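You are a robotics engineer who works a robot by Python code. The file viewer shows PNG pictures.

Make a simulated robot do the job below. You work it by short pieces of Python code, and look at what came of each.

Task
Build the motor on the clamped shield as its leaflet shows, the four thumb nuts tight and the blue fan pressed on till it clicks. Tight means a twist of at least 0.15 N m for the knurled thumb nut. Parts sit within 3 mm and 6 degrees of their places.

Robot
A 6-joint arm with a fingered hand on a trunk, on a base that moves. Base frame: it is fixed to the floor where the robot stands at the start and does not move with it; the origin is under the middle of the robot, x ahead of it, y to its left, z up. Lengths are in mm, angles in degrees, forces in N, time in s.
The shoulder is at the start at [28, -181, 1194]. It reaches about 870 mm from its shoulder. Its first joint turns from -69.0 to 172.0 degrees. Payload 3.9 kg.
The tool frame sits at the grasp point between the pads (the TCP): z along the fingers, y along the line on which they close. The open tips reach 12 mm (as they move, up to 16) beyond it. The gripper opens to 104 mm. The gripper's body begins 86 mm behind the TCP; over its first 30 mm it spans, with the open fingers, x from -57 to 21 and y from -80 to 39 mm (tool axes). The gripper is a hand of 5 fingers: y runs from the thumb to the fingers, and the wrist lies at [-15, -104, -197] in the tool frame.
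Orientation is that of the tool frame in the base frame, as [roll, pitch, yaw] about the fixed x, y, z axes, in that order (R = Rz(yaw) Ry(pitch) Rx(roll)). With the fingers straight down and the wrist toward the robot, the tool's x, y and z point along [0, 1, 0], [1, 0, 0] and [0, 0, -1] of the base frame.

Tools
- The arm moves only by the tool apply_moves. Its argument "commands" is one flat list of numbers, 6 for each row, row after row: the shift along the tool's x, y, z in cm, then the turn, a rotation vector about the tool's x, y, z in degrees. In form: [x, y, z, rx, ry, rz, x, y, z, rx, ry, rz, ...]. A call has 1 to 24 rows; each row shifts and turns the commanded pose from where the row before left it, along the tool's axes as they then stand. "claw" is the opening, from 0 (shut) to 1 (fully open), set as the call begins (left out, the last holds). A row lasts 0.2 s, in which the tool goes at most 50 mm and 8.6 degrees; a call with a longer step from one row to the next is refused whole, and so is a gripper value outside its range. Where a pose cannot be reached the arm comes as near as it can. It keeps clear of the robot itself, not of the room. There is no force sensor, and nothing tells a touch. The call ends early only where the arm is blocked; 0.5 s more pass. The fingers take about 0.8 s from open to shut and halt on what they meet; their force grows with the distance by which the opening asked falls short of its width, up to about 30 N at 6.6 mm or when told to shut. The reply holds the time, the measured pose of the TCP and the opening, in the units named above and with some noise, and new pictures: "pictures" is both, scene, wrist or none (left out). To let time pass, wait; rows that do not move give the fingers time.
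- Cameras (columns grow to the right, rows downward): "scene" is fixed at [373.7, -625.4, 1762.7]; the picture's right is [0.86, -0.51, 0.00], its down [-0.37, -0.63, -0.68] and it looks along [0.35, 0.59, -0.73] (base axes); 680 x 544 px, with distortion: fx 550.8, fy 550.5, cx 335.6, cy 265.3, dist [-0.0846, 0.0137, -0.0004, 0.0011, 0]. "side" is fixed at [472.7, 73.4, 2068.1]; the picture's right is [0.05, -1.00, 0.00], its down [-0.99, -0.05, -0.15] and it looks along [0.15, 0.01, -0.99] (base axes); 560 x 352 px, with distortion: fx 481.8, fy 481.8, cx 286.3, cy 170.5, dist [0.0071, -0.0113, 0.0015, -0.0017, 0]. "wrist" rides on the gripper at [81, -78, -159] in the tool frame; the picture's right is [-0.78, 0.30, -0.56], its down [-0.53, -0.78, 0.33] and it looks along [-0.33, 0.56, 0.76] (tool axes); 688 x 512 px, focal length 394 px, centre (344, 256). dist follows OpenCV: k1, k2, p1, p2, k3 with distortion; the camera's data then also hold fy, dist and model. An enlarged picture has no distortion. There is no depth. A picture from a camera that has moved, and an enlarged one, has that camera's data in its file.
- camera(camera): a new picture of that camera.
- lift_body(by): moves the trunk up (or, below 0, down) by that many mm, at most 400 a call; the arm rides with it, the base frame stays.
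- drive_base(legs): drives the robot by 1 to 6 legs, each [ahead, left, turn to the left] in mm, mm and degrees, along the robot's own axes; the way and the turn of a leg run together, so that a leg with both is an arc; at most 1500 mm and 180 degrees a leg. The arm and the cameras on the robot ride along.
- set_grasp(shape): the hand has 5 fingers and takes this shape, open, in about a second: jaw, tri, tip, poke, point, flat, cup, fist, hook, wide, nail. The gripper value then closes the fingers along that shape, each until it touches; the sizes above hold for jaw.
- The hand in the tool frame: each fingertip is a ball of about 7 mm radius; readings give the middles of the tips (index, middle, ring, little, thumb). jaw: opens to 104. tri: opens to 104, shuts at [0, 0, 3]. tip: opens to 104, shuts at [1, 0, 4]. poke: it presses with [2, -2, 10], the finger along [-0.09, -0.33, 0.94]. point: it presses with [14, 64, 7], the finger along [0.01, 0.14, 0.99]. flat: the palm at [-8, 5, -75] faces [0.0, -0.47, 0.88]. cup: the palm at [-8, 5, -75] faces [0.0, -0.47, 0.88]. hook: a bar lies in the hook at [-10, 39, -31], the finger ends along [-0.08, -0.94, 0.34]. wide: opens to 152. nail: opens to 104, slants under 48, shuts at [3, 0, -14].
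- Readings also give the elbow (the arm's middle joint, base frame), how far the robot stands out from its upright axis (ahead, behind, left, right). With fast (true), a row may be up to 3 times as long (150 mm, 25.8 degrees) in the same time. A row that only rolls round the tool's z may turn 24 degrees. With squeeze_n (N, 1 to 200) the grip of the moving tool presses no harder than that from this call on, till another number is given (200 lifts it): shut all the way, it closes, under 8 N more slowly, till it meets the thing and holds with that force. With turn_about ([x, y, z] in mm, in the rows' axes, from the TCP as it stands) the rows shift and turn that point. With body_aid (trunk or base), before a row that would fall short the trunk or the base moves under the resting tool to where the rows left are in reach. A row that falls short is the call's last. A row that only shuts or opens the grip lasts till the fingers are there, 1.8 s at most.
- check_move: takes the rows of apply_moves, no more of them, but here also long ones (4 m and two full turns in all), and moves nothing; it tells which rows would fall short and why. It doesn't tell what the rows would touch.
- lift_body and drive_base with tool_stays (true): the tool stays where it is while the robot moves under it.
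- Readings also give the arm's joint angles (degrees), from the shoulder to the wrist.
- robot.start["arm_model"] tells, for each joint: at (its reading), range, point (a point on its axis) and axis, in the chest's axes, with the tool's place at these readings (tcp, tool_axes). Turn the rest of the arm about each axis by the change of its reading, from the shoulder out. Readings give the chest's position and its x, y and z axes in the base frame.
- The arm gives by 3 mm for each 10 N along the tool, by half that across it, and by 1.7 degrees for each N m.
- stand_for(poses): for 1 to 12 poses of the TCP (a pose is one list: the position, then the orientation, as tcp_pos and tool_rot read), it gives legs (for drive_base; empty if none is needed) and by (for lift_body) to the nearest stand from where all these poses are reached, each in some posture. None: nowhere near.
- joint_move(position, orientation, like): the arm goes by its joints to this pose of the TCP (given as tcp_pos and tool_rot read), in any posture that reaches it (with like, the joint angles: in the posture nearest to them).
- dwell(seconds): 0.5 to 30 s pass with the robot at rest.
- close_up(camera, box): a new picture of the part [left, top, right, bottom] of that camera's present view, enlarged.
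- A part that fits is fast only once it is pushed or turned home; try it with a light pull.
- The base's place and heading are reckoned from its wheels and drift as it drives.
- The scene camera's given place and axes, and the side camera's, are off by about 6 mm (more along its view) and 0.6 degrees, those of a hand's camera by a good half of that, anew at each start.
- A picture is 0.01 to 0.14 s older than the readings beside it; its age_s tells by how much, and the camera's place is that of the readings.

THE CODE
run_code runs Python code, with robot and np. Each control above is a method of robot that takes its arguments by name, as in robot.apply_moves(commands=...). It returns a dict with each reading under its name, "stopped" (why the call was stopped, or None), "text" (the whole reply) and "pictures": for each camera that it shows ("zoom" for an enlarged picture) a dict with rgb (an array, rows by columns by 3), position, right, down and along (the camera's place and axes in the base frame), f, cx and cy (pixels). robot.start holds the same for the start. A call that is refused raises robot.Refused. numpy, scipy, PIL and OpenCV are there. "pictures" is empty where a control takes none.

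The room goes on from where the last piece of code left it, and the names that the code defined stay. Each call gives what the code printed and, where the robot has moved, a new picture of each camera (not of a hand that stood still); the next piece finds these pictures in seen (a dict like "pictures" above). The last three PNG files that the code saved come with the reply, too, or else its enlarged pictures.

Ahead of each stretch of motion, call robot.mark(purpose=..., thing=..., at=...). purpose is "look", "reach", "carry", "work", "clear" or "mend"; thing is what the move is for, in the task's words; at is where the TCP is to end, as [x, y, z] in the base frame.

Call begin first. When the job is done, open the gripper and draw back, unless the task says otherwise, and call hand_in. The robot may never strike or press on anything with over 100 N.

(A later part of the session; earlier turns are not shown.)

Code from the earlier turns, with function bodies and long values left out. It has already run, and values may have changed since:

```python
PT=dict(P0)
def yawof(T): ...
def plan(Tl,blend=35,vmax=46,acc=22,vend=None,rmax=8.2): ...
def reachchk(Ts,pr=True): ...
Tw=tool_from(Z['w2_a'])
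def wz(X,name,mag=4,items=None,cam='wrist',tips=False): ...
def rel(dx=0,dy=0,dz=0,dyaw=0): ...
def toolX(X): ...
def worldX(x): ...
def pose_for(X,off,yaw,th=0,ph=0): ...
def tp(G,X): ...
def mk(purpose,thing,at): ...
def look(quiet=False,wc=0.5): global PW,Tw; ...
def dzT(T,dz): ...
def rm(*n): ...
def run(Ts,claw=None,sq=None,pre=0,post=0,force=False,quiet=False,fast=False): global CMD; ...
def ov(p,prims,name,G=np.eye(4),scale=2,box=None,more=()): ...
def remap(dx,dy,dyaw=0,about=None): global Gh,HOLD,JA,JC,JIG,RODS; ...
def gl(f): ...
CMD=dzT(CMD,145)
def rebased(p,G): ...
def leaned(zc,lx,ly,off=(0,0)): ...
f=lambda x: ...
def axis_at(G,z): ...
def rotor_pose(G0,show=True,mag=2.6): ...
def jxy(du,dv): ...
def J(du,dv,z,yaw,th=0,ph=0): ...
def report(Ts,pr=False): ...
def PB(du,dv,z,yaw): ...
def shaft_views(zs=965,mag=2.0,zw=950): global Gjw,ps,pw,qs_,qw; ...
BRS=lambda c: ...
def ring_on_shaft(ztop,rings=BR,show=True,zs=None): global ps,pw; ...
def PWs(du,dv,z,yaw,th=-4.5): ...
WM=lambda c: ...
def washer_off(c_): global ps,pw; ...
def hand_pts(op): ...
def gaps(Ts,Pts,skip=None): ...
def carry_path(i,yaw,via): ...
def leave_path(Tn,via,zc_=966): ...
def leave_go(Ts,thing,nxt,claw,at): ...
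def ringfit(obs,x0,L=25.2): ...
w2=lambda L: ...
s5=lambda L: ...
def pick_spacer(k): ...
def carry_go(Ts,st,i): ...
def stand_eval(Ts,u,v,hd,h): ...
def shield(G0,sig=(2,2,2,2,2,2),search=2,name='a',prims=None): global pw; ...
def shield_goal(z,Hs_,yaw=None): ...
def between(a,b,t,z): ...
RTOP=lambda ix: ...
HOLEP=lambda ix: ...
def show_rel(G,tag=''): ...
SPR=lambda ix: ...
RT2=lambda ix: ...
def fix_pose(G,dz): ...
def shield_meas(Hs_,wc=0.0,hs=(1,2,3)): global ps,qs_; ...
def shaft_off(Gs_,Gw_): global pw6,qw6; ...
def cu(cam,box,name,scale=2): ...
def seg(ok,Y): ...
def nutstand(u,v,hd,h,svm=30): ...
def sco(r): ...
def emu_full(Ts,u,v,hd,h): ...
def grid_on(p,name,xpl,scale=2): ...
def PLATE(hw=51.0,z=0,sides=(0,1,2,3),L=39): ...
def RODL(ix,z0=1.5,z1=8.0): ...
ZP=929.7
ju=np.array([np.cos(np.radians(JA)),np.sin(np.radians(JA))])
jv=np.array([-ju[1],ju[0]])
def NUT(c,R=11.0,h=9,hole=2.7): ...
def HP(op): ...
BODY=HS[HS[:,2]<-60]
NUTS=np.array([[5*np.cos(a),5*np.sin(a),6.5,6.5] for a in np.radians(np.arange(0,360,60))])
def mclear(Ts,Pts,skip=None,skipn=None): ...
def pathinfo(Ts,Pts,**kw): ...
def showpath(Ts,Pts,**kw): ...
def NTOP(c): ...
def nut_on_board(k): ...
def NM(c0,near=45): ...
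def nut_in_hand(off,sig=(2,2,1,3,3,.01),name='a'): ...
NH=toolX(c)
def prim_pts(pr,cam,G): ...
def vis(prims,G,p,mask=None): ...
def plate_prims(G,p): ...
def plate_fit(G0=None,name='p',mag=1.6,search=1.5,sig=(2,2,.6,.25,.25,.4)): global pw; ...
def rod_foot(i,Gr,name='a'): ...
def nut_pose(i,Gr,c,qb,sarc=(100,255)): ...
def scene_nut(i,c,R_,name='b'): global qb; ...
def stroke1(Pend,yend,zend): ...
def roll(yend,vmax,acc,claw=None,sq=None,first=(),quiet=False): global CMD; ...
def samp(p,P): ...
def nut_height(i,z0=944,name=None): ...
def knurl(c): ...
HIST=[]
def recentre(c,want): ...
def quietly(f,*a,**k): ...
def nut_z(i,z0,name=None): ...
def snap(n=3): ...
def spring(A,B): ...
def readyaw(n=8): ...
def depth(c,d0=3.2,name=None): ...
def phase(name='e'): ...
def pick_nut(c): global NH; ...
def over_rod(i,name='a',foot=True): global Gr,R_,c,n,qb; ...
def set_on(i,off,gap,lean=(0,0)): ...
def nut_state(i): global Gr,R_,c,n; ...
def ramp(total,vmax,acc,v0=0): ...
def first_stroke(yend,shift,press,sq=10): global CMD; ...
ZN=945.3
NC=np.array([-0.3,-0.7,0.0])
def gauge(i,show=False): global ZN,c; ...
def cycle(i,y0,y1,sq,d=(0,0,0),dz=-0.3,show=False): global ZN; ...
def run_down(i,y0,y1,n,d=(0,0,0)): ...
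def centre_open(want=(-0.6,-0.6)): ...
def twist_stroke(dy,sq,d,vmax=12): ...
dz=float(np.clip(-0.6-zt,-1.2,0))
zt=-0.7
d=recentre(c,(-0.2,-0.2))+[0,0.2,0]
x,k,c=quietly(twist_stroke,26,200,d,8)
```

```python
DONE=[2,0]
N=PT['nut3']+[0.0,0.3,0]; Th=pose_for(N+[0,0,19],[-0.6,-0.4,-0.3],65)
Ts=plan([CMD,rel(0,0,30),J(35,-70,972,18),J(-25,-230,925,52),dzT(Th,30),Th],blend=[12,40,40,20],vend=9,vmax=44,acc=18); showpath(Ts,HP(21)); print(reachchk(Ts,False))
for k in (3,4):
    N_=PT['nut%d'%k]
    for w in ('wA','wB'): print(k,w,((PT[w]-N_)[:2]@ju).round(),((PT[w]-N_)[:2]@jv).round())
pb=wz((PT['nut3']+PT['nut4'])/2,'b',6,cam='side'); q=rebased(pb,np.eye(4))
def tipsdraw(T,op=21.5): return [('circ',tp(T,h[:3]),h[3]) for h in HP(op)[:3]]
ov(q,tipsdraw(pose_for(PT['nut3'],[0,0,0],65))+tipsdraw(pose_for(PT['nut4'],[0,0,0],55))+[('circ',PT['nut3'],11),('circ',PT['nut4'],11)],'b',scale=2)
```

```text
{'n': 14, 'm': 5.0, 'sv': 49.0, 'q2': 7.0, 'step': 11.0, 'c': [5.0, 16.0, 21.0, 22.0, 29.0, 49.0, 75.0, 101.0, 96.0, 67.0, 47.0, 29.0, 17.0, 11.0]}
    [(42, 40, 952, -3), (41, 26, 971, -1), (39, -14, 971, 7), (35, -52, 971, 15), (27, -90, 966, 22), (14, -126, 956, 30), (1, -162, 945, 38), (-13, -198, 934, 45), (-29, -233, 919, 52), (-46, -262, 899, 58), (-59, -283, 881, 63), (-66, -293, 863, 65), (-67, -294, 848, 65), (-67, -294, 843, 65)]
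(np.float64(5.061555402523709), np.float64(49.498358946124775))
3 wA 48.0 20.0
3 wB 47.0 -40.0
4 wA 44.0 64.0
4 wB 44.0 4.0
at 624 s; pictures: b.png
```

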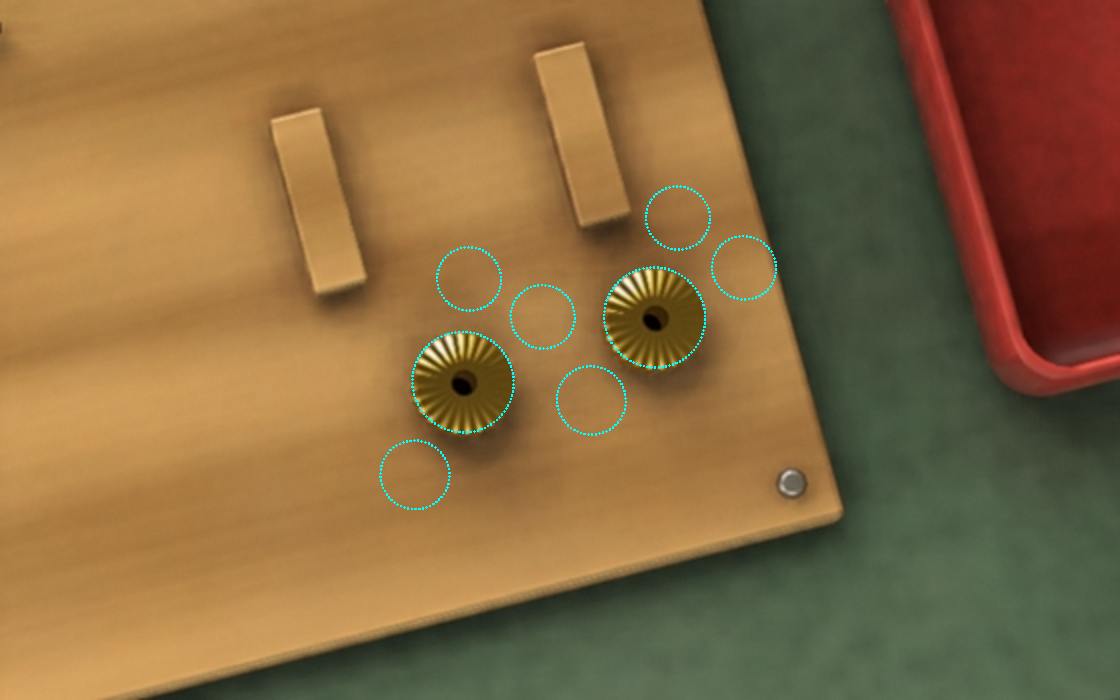

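```python
import inspect
showpath(Ts,np.r_[HP(21),BODY]); print(CMD.round(2)); print(HIST[-14:]); print(PT)
```

```text
{'n': 14, 'm': 5.0, 'sv': 49.0, 'q2': 7.0, 'step': 11.0, 'c': [5.0, 16.0, 21.0, 22.0, 29.0, 49.0, 75.0, 101.0, 96.0, 67.0, 47.0, 29.0, 17.0, 11.0]}
    [(42, 40, 952, -3), (41, 26, 971, -1), (39, -14, 971, 7), (35, -52, 971, 15), (27, -90, 966, 22), (14, -126, 956, 30), (1, -162, 945, 38), (-13, -198, 934, 45), (-29, -233, 919, 52), (-46, -262, 899, 58), (-59, -283, 881, 63), (-66, -293, 863, 65), (-67, -294, 848, 65), (-67, -294, 843, 65)]
[[  1.    -0.06   0.   640.15]
 [ -0.06  -1.     0.   303.61]
 [  0.    -0.    -1.   940.7 ]
 [  0.     0.     0.     1.  ]]
[(2, 198, (np.float64(945.24), np.float64(-0.41)), [np.float64(8.4), np.float64(8.6), np.float64(8.5)]), (2, 198, (np.float64(945.23), np.float64(-0.42)), [np.float64(8.4), np.float64(8.8), np.float64(8.4)]), (2, 208, (np.float64(944.91), np.float64(-0.43)), [np.float64(10.4), np.float64(11.1), np.float64(10.8)]), (2, 208, (np.float64(944.49), np.float64(-0.44)), [np.float64(12.4), np.float64(13.1), np.float64(12.6)]), (2, 208, (np.float64(944.08), np.float64(-0.42)), [np.float64(2.2), np.float64(2.9), np.float64(2.5)]), (2, 208, (np.float64(943.76), np.float64(-0.45)), [np.float64(11.5), np.float64(12.3), np.float64(12.0)]), (2, 208, (np.float64(943.56), np.float64(-0.39)), [np.float64(14.9), np.float64(0.8), np.float64(0.3)]), (0, 200, [945.37, 945.73, 945.41], [3.3, 5.9, 5.6]), (0, 200, [944.93, 945.34, 945.05], [5.7, 6.6, 6.5]), (0, 200, [944.51, 944.92, 944.56], [2.1, 3.1, 2.9]), (0, 200, [944.04, 944.43, 944.09], [0.7, 1.7, 1.7]), (0, 200, [943.49, 944.08, 943.61], [11.8, 13.2, 13.0]), (0, 200, [943.2, 943.59, 943.31], [12.6, 12.9, 12.9]), (0, 200, [942.83, 943.19, 942.83], [7.2, 8.2, 7.9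])]
{'st1': array([885.41, 157.76, 843.26]), 'st2': array([907.7 ,  80.95, 843.26]), 'st3': array([830.62,  58.75, 843.26]), 'st4': array([808.55, 135.52, 843.26]), 'rod1t': array([638.27, 303.08, 939.3 ]), 'rod2t': array([661.5 , 226.64, 939.29]), 'rod3t': array([584.96, 203.15, 939.3 ]), 'rod4t': array([561.56, 279.65, 939.29]), 'rod1b': array([638.26, 303.07, 841.69]), 'rod2b': array([661.5 , 226.64, 841.69]), 'rod3b': array([584.96, 203.17, 841.69]), 'rod4b': array([561.57, 279.65, 841.7 ]), 'seat': array([611.38, 253.13, 846.75]), 'jigscrew': array([631.69, 188.03, 810.38]), 'brA': array([624.96,  85.74, 820.68]), 'brB': array([669.54,  33.34, 820.68]), 'nut1': array([575.12,  71.29, 823.84]), 'nut2': array([621.04,  31.49, 823.84]), 'nut3': array([633.18, -48.29, 823.84]), 'nut4': array([649.31, -89.46, 823.84]), 'wA': array([672.8 , -15.29, 820.5 ]), 'wB': array([690.26, -72.77, 820.5 ]), 'sp1': array([738.4 , 129.81, 836.98]), 'sp2': array([755.97,  72.46, 836.98]), 'sp3': array([773.33,  15.17, 836.98]), 'sp4': array([790.76, -42.4 , 836.98]), 'sp5': array([690.63, 115.29, 836.98]), 'sp6': array([707.95,  58.16, 836.98]), 'sp7': array([725.47,   0.67, 836.97]), 'sp8': array([742.98, -56.92, 836.97]), 'bs1': array([549.14,  98.52, 812.33]), 'bs3': array([817.38, -60.6 , 812.32]), 'fan': array([574.57, 625.41, 825.6 ]), 'rotor': array([645.64, 452.17, 930.54]), 'top': array([473.08, 541.72, 825.14]), 'th1': array([511.87, 582.86, 813.54]), 'th2': array([514.28, 502.88, 813.54]), 'th3': array([434.36, 500.44, 813.54]), 'th4': array([431.99, 580.52, 813.54])}
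at 624 s; pictures: none, as the robot has not moved
```

```python
mk('reach','thumb nut',[*N[:2],N[2]])
r=run(Ts); look(); c=nut_on_board(3); print(c-worldX([-0.6,-0.4,-0.3]))
```

```text
t 627.0 n 14 pos [631.0, -46.3, 842.9] rot [-180.0, -0.1, 64.9] w 28.0 dev [-2.8  1.3  0.4] m 5 sv 49
   read-cmd [-2.8  1.6 -0. ] rot [ 0.18  0.01 -0.18]
   fit [ 0.4  -0.3  -0.01  0.05 -0.01 -0.  ] sd [0.07 0.14 0.19 0.2  0.2  0.01] pts 46 / 106 mad 0.103
   nut [633.58 -48.59 823.83] vs map [ 0.4  -0.3  -0.01]
[  1.82  -1.39 -19.  ]
at 627 s; pictures: scene, wrist, side, a.png
```

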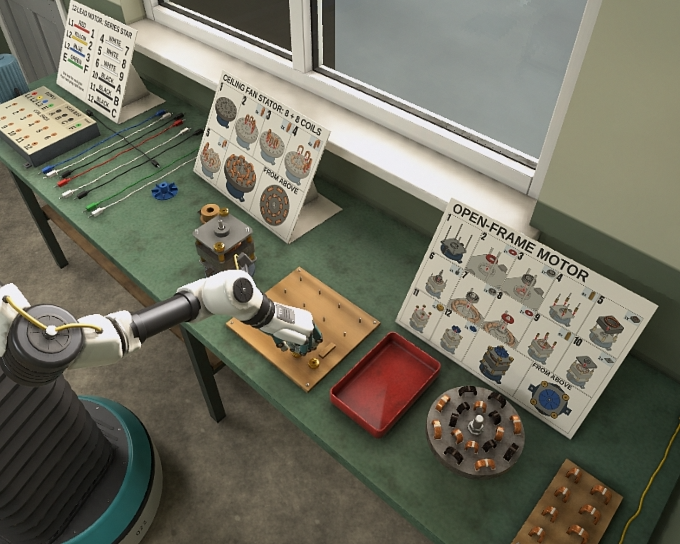

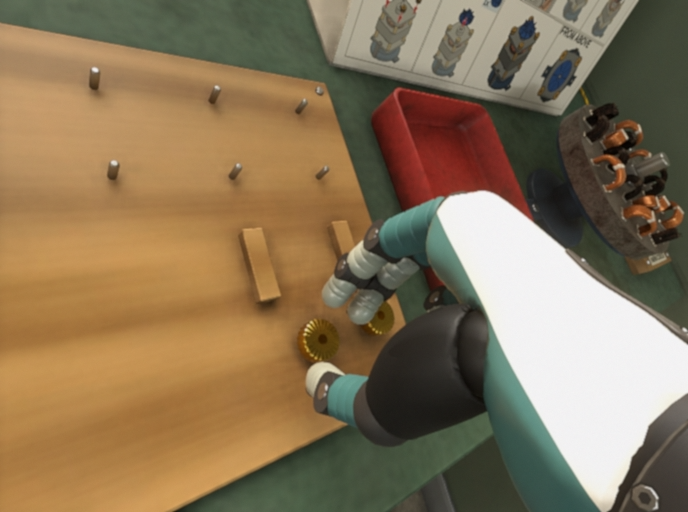

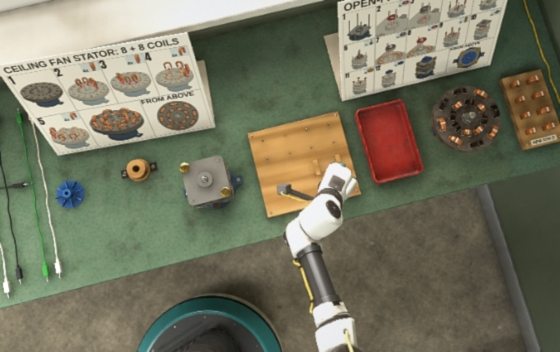

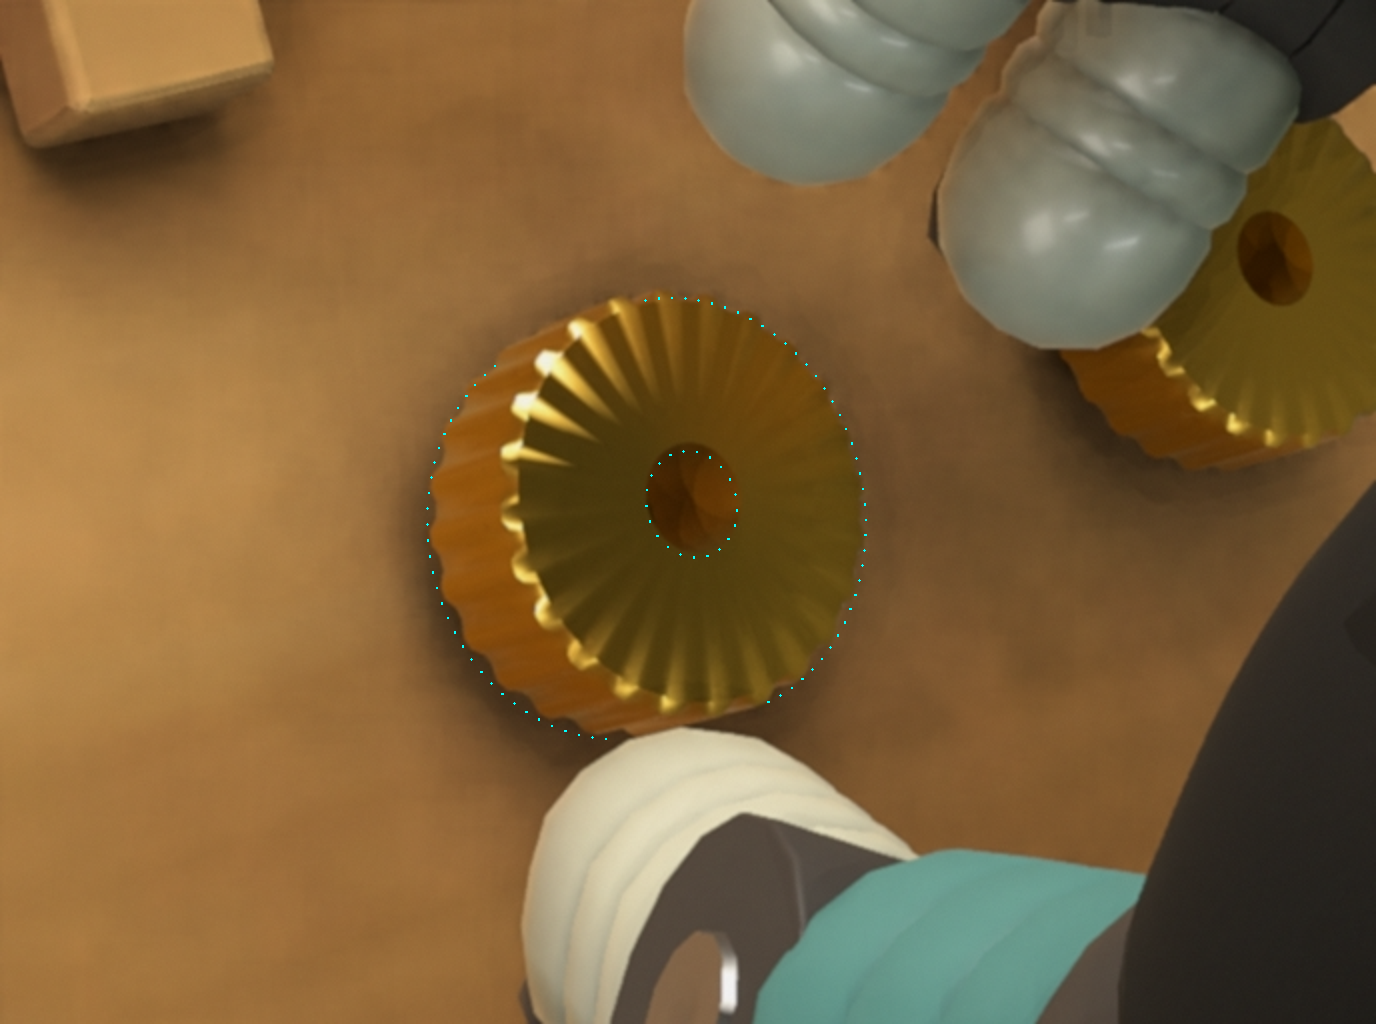

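```python
c=quietly(pick_nut,c); LEFT=[4]
i=1; 
for yw in (190,180):
    Te=pose_for([*RODS[i],939.3+13+7],NH,yw,0,1.5)
    for via in ([J(-20,-200,900,105),J(30,-90,962,160)],[J(-10,-200,910,110),J(40,-70,966,165)],[J(0,-190,905,110),J(40,-90,964,160)]):
        Ts=plan([CMD,rel(0,0,30),*via,dzT(Te,5),Te],blend=[20,50,45,5],vmax=40,acc=15,vend=7)
        print(yw); showpath(Ts,np.r_[HP(14),NUTS])
```

```text
step [  1.8  -1.4 -19. ]
t 628.5 n 3 pos [632.2, -47.3, 823.2] rot [179.9, -0.3, 64.7] w 28.0 dev [-3.4  1.7 -0.3] m 56 sv 64
t 629.7 n 1 pos [632.0, -47.4, 822.8] rot [-180.0, -0.2, 64.7] w 16.3 dev [-3.6  1.6 -0.7] m 59 sv 64
   tips [[9.4, 12.7, 3.5], [-8.4, 13.2, 4.0], [0.3, -16.3, 3.4]]
   nut top: tool [-1.4  -0.48 -0.29] world [633.06 -49.26 823.6 ] lean [ 1.5 -1.2]
190
{'n': 20, 'm': 18.0, 'sv': 35.0, 'q2': 38.0, 'step': 12.0, 'c': [10.0, 29.0, 53.0, 73.0, 69.0, 71.0, 75.0, 82.0, 85.0, 68.0, 53.0, 40.0, 30.0, 24.0, 17.0, 14.0, 12.0, 12.0, 10.0, 7.0]}
    [(-65, -296, 834, 65), (-62, -288, 855, 68), (-53, -269, 866, 76), (-44, -250, 876, 84), (-35, -231, 885, 92), (-26, -213, 894, 100), (-18, -195, 903, 108), (-10, -179, 912, 116), (-3, -162, 921, 124), (4, -146, 930, 132), (12, -130, 939, 140), (19, -115, 948, 148), (25, -99, 955, 156), (30, -85, 960, 164), (33, -71, 963, 172), (35, -59, 963, 178), (37, -51, 964, 183), (38, -44, 964, 187), (38, -40, 963, 189), (39, -39, 959, 190)]
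190
{'n': 20, 'm': 18.0, 'sv': 35.0, 'q2': 38.0, 'step': 12.0, 'c': [10.0, 29.0, 52.0, 71.0, 71.0, 71.0, 76.0, 84.0, 89.0, 71.0, 52.0, 38.0, 26.0, 18.0, 15.0, 14.0, 12.0, 12.0, 10.0, 7.0]}
    [(-65, -296, 834, 65), (-61, -289, 855, 68), (-52, -272, 868, 76), (-42, -255, 878, 84), (-32, -238, 887, 92), (-23, -221, 897, 100), (-14, -204, 907, 108), (-5, -186, 916, 116), (3, -167, 924, 124), (10, -148, 932, 132), (17, -130, 940, 140), (24, -111, 948, 148), (31, -93, 956, 156), (36, -77, 961, 164), (39, -63, 965, 172), (39, -54, 965, 178), (39, -48, 965, 183), (39, -43, 964, 187), (39, -40, 963, 189), (39, -39, 959, 190)]
190
{'n': 20, 'm': 18.0, 'sv': 35.0, 'q2': 38.0, 'step': 12.0, 'c': [10.0, 29.0, 54.0, 68.0, 63.0, 65.0, 70.0, 78.0, 84.0, 68.0, 53.0, 41.0, 31.0, 24.0, 17.0, 14.0, 12.0, 12.0, 10.0, 7.0]}
    [(-65, -296, 834, 65), (-61, -289, 855, 68), (-49, -270, 866, 76), (-38, -251, 875, 84), (-26, -232, 884, 92), (-15, -214, 894, 100), (-5, -196, 903, 108), (3, -179, 912, 116), (11, -162, 921, 124), (17, -146, 931, 132), (24, -131, 940, 140), (30, -115, 949, 148), (35, -99, 956, 156), (38, -85, 961, 164), (39, -71, 964, 172), (39, -59, 964, 178), (39, -51, 964, 183), (39, -44, 964, 187), (39, -40, 963, 189), (39, -39, 959, 190)]
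180
{'n': 19, 'm': 24.0, 'sv': 49.0, 'q2': 40.0, 'step': 12.0, 'c': [10.0, 29.0, 53.0, 73.0, 69.0, 71.0, 75.0, 81.0, 86.0, 70.0, 55.0, 42.0, 31.0, 23.0, 16.0, 13.0, 11.0, 11.0, 7.0]}
    [(-65, -296, 834, 65), (-62, -289, 855, 68), (-53, -270, 866, 76), (-44, -251, 875, 84), (-35, -232, 884, 92), (-27, -214, 893, 99), (-19, -197, 902, 107), (-11, -180, 911, 115), (-4, -164, 920, 123), (3, -149, 929, 131), (10, -133, 938, 139), (17, -117, 946, 146), (24, -101, 954, 154), (30, -84, 960, 162), (34, -69, 963, 168), (36, -56, 963, 173), (38, -46, 964, 177), (39, -41, 963, 179), (39, -39, 959, 180)]
180
{'n': 19, 'm': 24.0, 'sv': 48.0, 'q2': 40.0, 'step': 12.0, 'c': [10.0, 29.0, 52.0, 71.0, 71.0, 71.0, 76.0, 83.0, 88.0, 73.0, 55.0, 40.0, 27.0, 19.0, 15.0, 13.0, 12.0, 11.0, 7.0]}
    [(-65, -296, 834, 65), (-61, -289, 855, 68), (-52, -273, 867, 76), (-42, -256, 877, 84), (-33, -239, 887, 92), (-23, -222, 896, 99), (-14, -205, 906, 107), (-6, -188, 915, 115), (2, -170, 923, 123), (9, -151, 931, 131), (16, -133, 939, 138), (23, -114, 947, 146), (30, -96, 955, 154), (36, -78, 961, 162), (39, -63, 964, 168), (39, -53, 965, 173), (39, -45, 964, 177), (39, -40, 963, 179), (39, -39, 959, 180)]
180
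{'n': 19, 'm': 24.0, 'sv': 48.0, 'q2': 40.0, 'step': 11.0, 'c': [10.0, 29.0, 53.0, 68.0, 64.0, 64.0, 69.0, 77.0, 83.0, 70.0, 55.0, 43.0, 32.0, 24.0, 16.0, 14.0, 12.0, 11.0, 7.0]}
    [(-65, -296, 834, 65), (-61, -289, 855, 68), (-50, -270, 866, 76), (-38, -252, 875, 84), (-27, -234, 884, 92), (-16, -215, 893, 99), (-6, -198, 902, 107), (2, -181, 911, 115), (10, -165, 920, 123), (17, -149, 929, 131), (23, -133, 939, 138), (29, -117, 948, 146), (34, -101, 955, 154), (38, -84, 961, 162), (39, -69, 964, 168), (39, -56, 964, 173), (39, -46, 964, 177), (39, -41, 963, 179), (39, -39, 959, 180)]
at 630 s; pictures: scene, wrist, side, a.png
```

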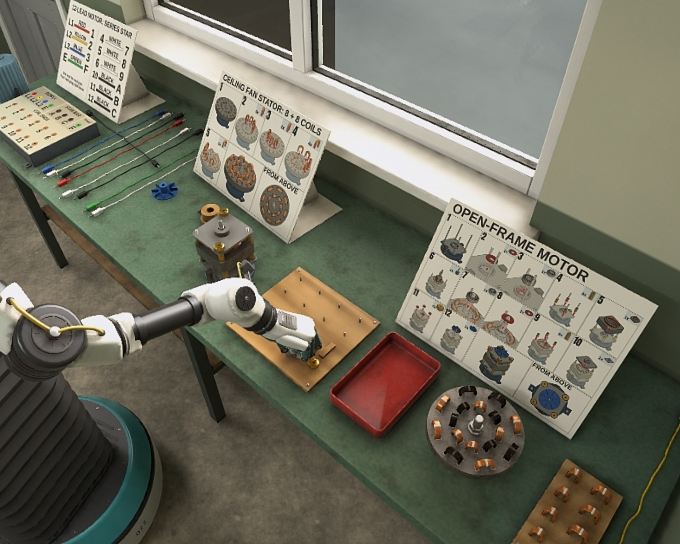

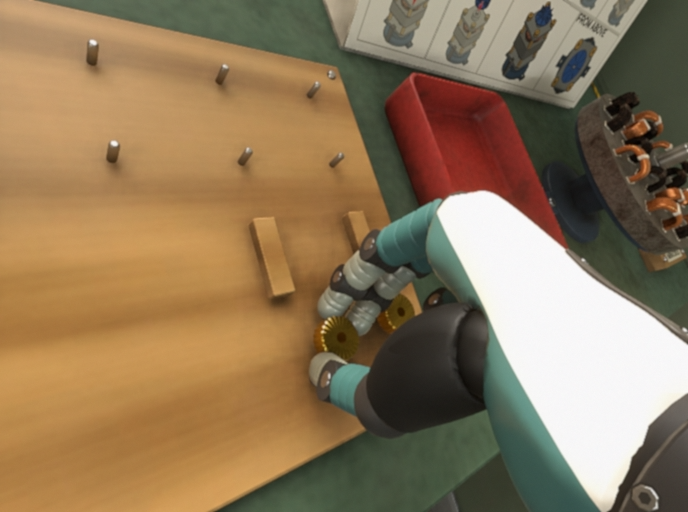

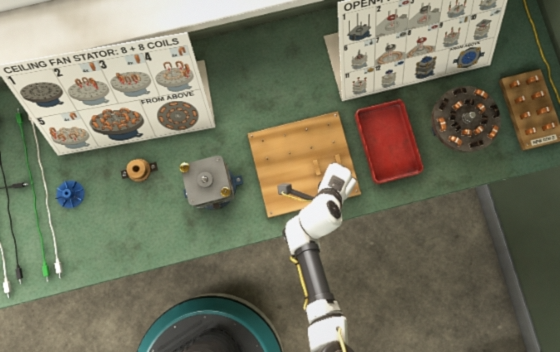

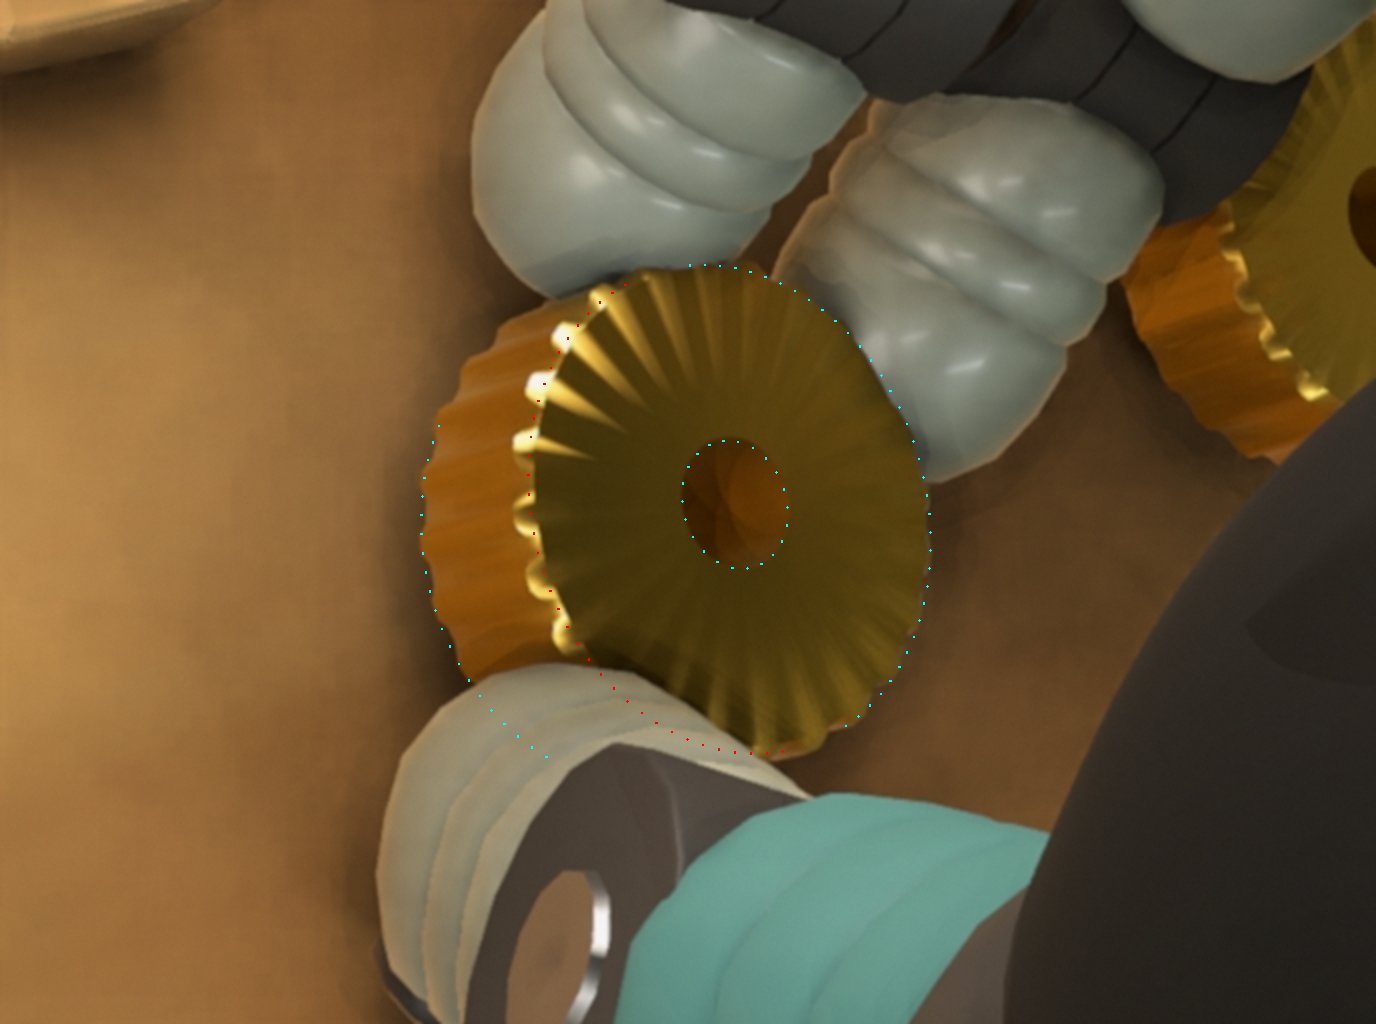

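```python
i=1
Te=pose_for([*RODS[i],939.3+13+7],NH,188,0,1.5)
Ts=plan([CMD,rel(0,0,30),J(0,-190,905,110),J(40,-90,965,160),dzT(Te,5),Te],blend=[20,50,45,5],vmax=40,acc=15,vend=7)
mk('carry','thumb nut',[*RODS[i],945])
r=run(Ts); quietly(over_rod,i)
```

```text
t 635.0 n 20 pos [659.7, 228.1, 959.9] rot [178.3, -0.3, -172.5] w 13.4 dev [-0.4  1.2  0.9] m 19 sv 38
   plate centre [  2.36  -0.54 929.96] lean [-0.04  0.03] yaw -0.23 holes [[2.6, -0.7], [2.3, -0.7], [2.2, -0.4], [2.5, -0.3]]
   nut top: tool [-1.92 -0.63 -0.14] world [661.91 227.17 959.72] lean [2.3 0.1]
   nut off [-1.85  1.34 20.11] bottom [-2.38  1.31  7.12]
   by the foot [-1.23  1.4  29.71]
at 635 s; pictures: scene, wrist, side, p.png, a.png, b.png
```

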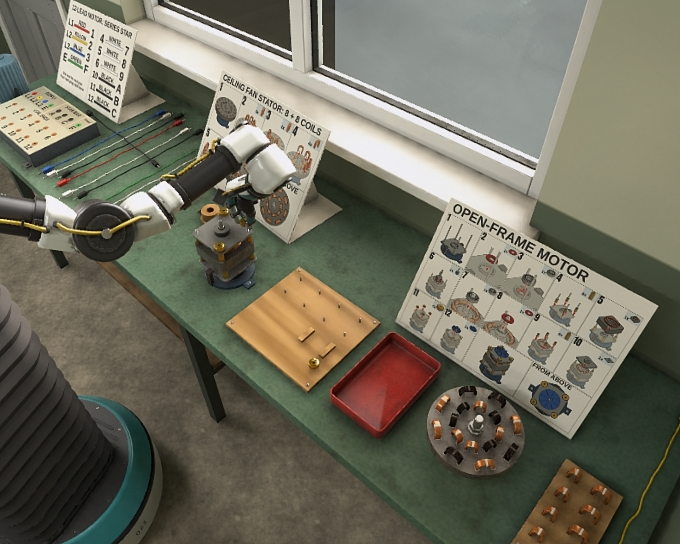

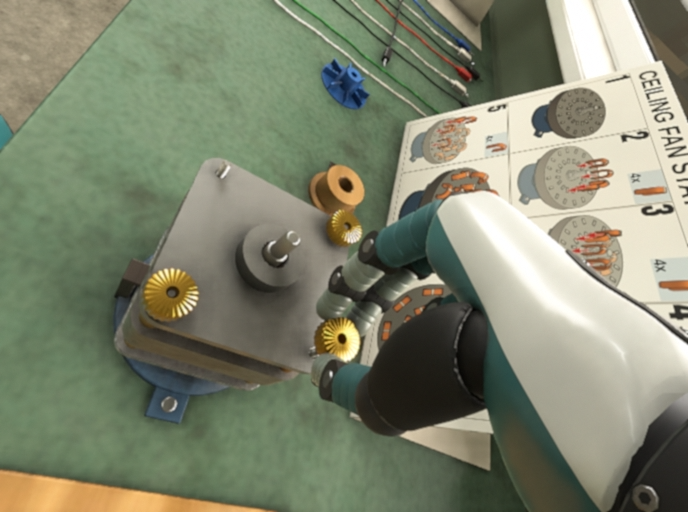

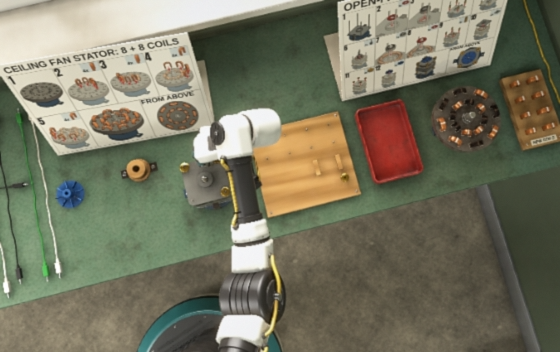

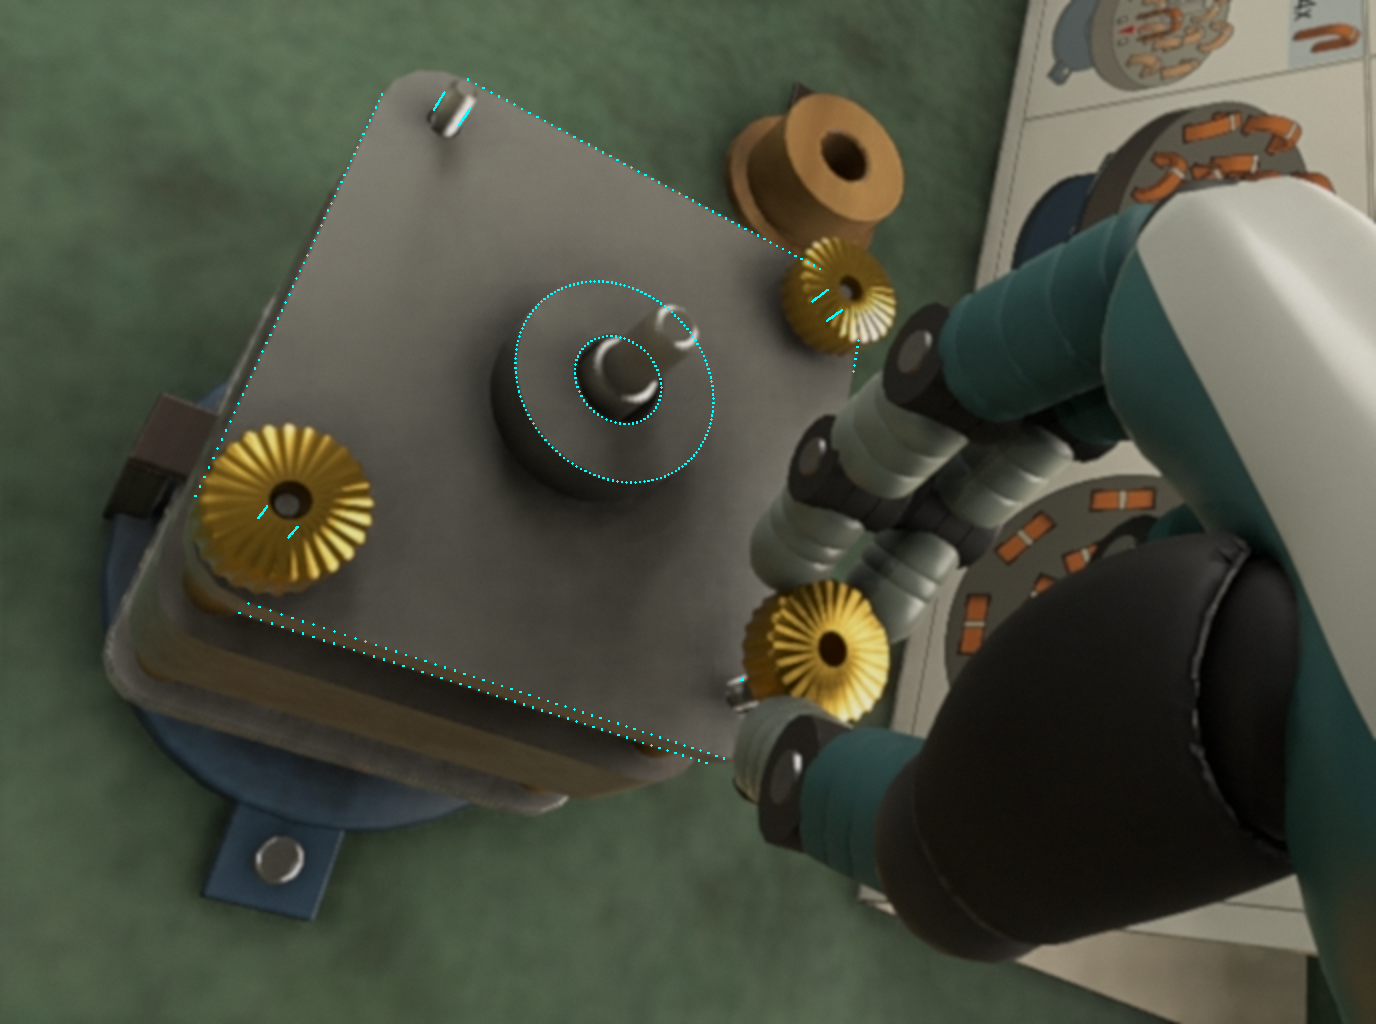

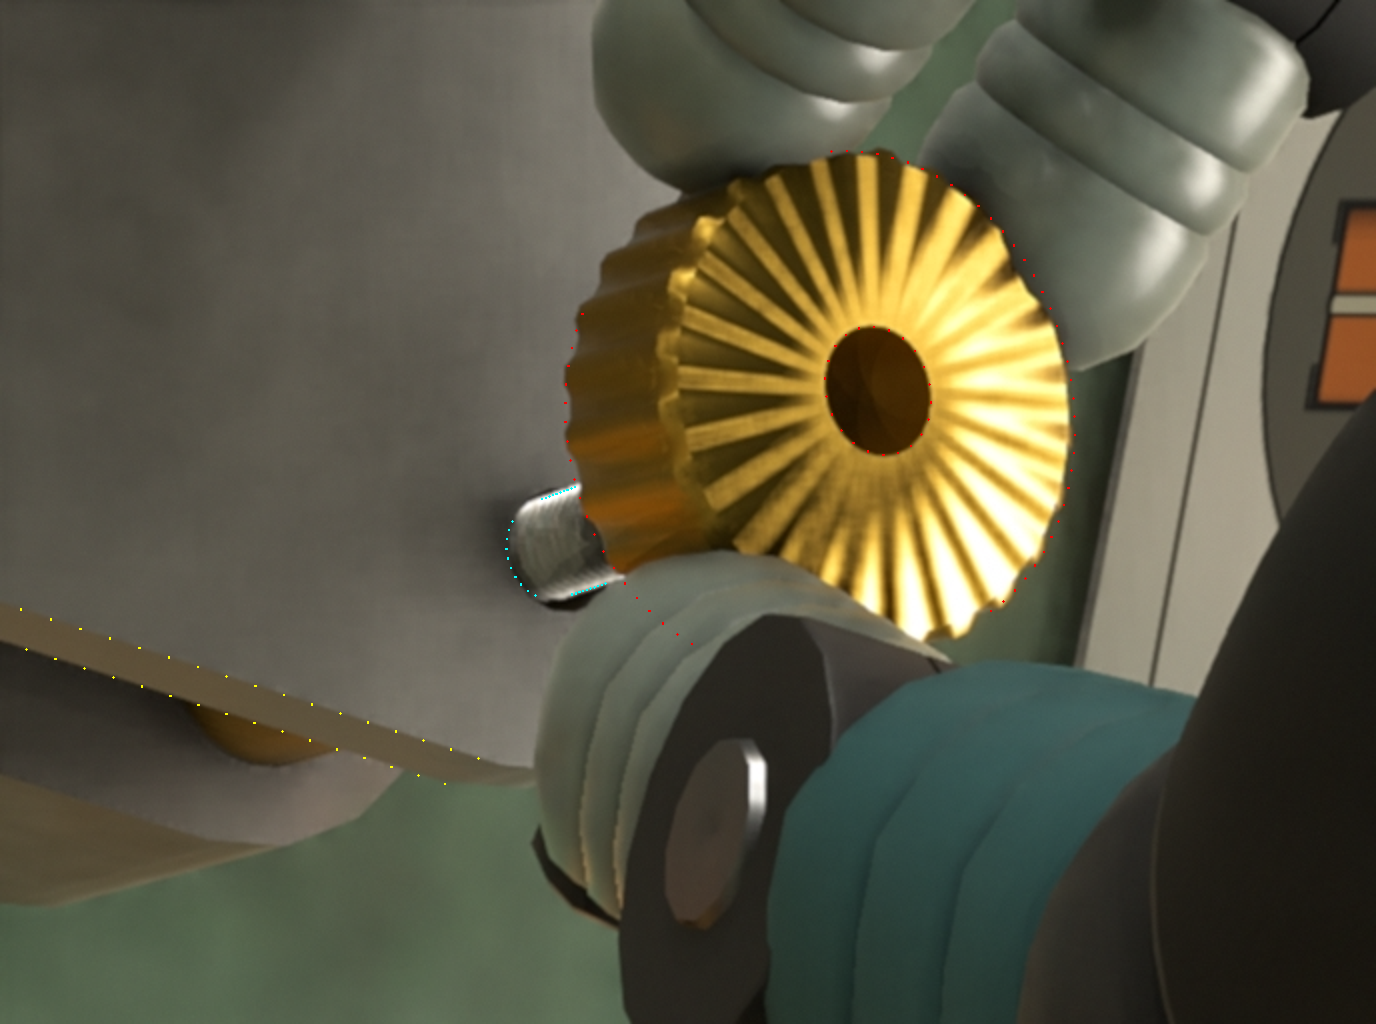

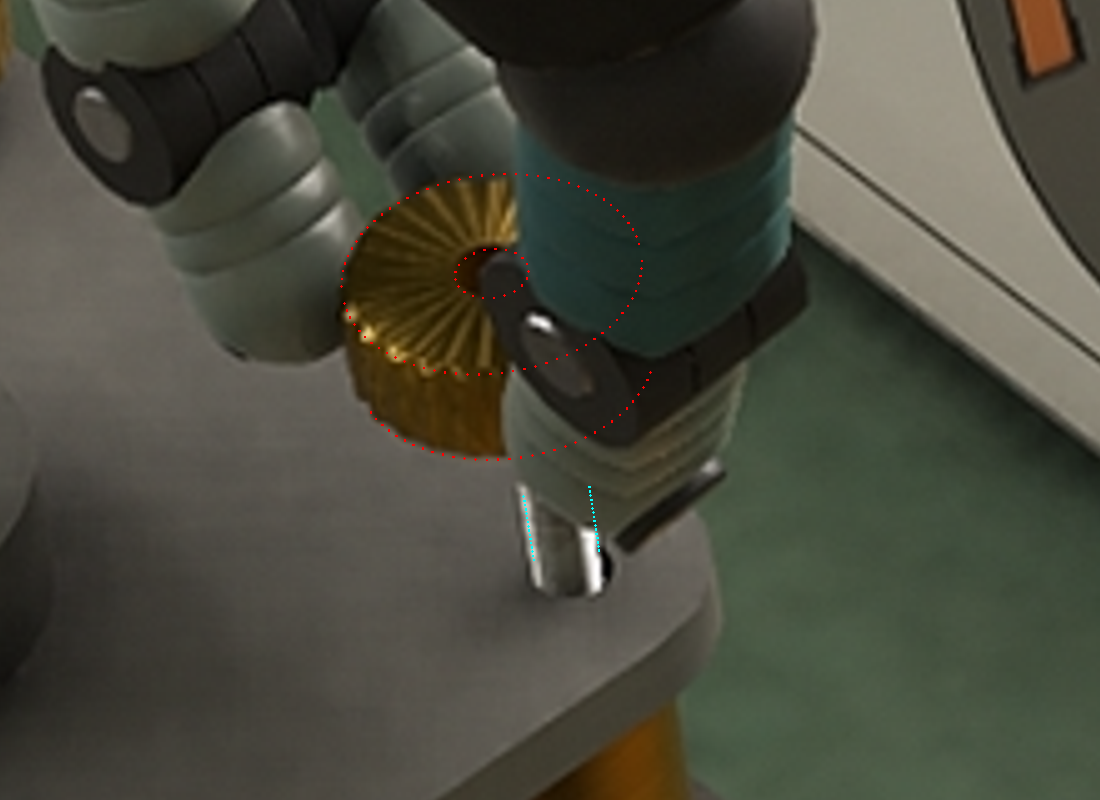

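```python
quietly(over_rod,i); rm('p'); rm('a'); rm('b')
```

```text
   plate centre [  2.37  -0.55 929.98] lean [-0.04  0.03] yaw -0.22 holes [[2.6, -0.7], [2.3, -0.7], [2.2, -0.4], [2.5, -0.4]]
   nut top: tool [-1.92 -0.63 -0.14] world [661.91 227.17 959.72] lean [2.3 0.1]
   nut off [-1.87  1.34 20.09] bottom [-2.4  1.3  7.1]
   by the foot [-1.22  1.41 29.69]
at 635 s; pictures: 1926_zoom.png, 1927_zoom.png, 1928_zoom.png
```

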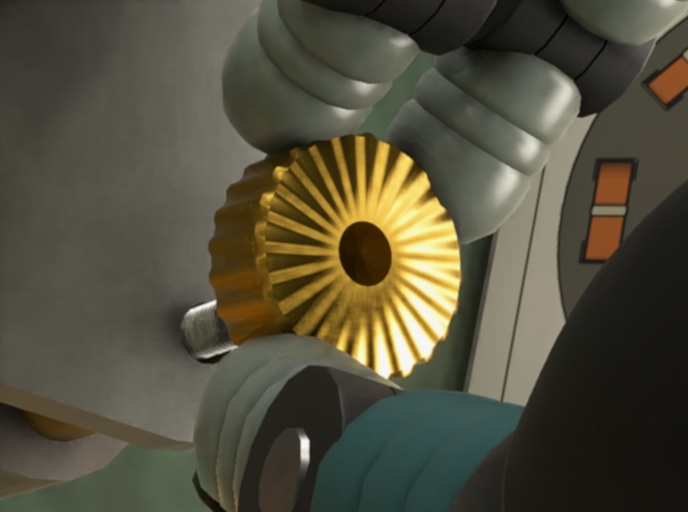

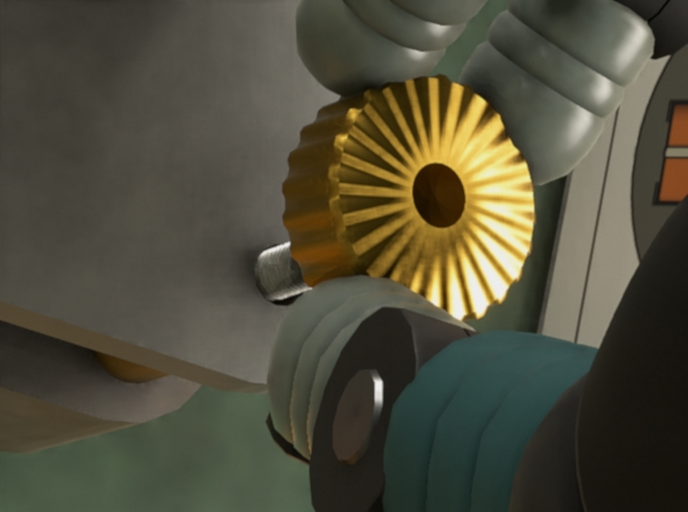

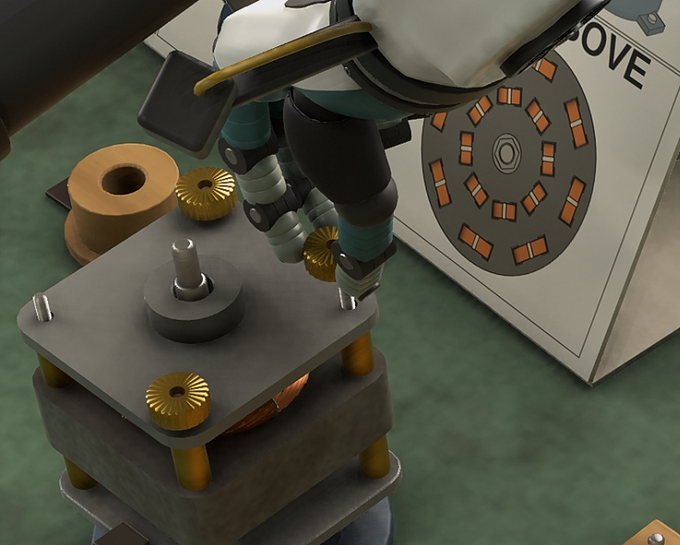

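```python
c=quietly(set_on,i,(-1.65,1.45),7.1)
```

```text
t 636.5 n 5 pos [660.8, 226.8, 948.9] rot [178.2, -0.3, -172.5] w 15.3 dev [-0.9  1.4  0.8] m 20 sv 34
t 637.5 n 2 pos [661.5, 226.4, 944.8] rot [178.2, -0.3, -172.5] w 15.3 dev [-0.2  1.   0.7] m 21 sv 33
   plate centre [  1.95  -0.68 930.19] lean [-0.03 -0.04] yaw -0.24 holes [[2.2, -0.8], [1.8, -0.9], [1.7, -0.6], [2.1, -0.5]]
   nut top: tool [-1.99 -0.1  -0.24] world [663.51 226.61 944.85] lean [0.7 1.3]
   nut off [0.17 0.95 5.05]
at 637 s; pictures: scene, wrist, side, a.png, b.png
```

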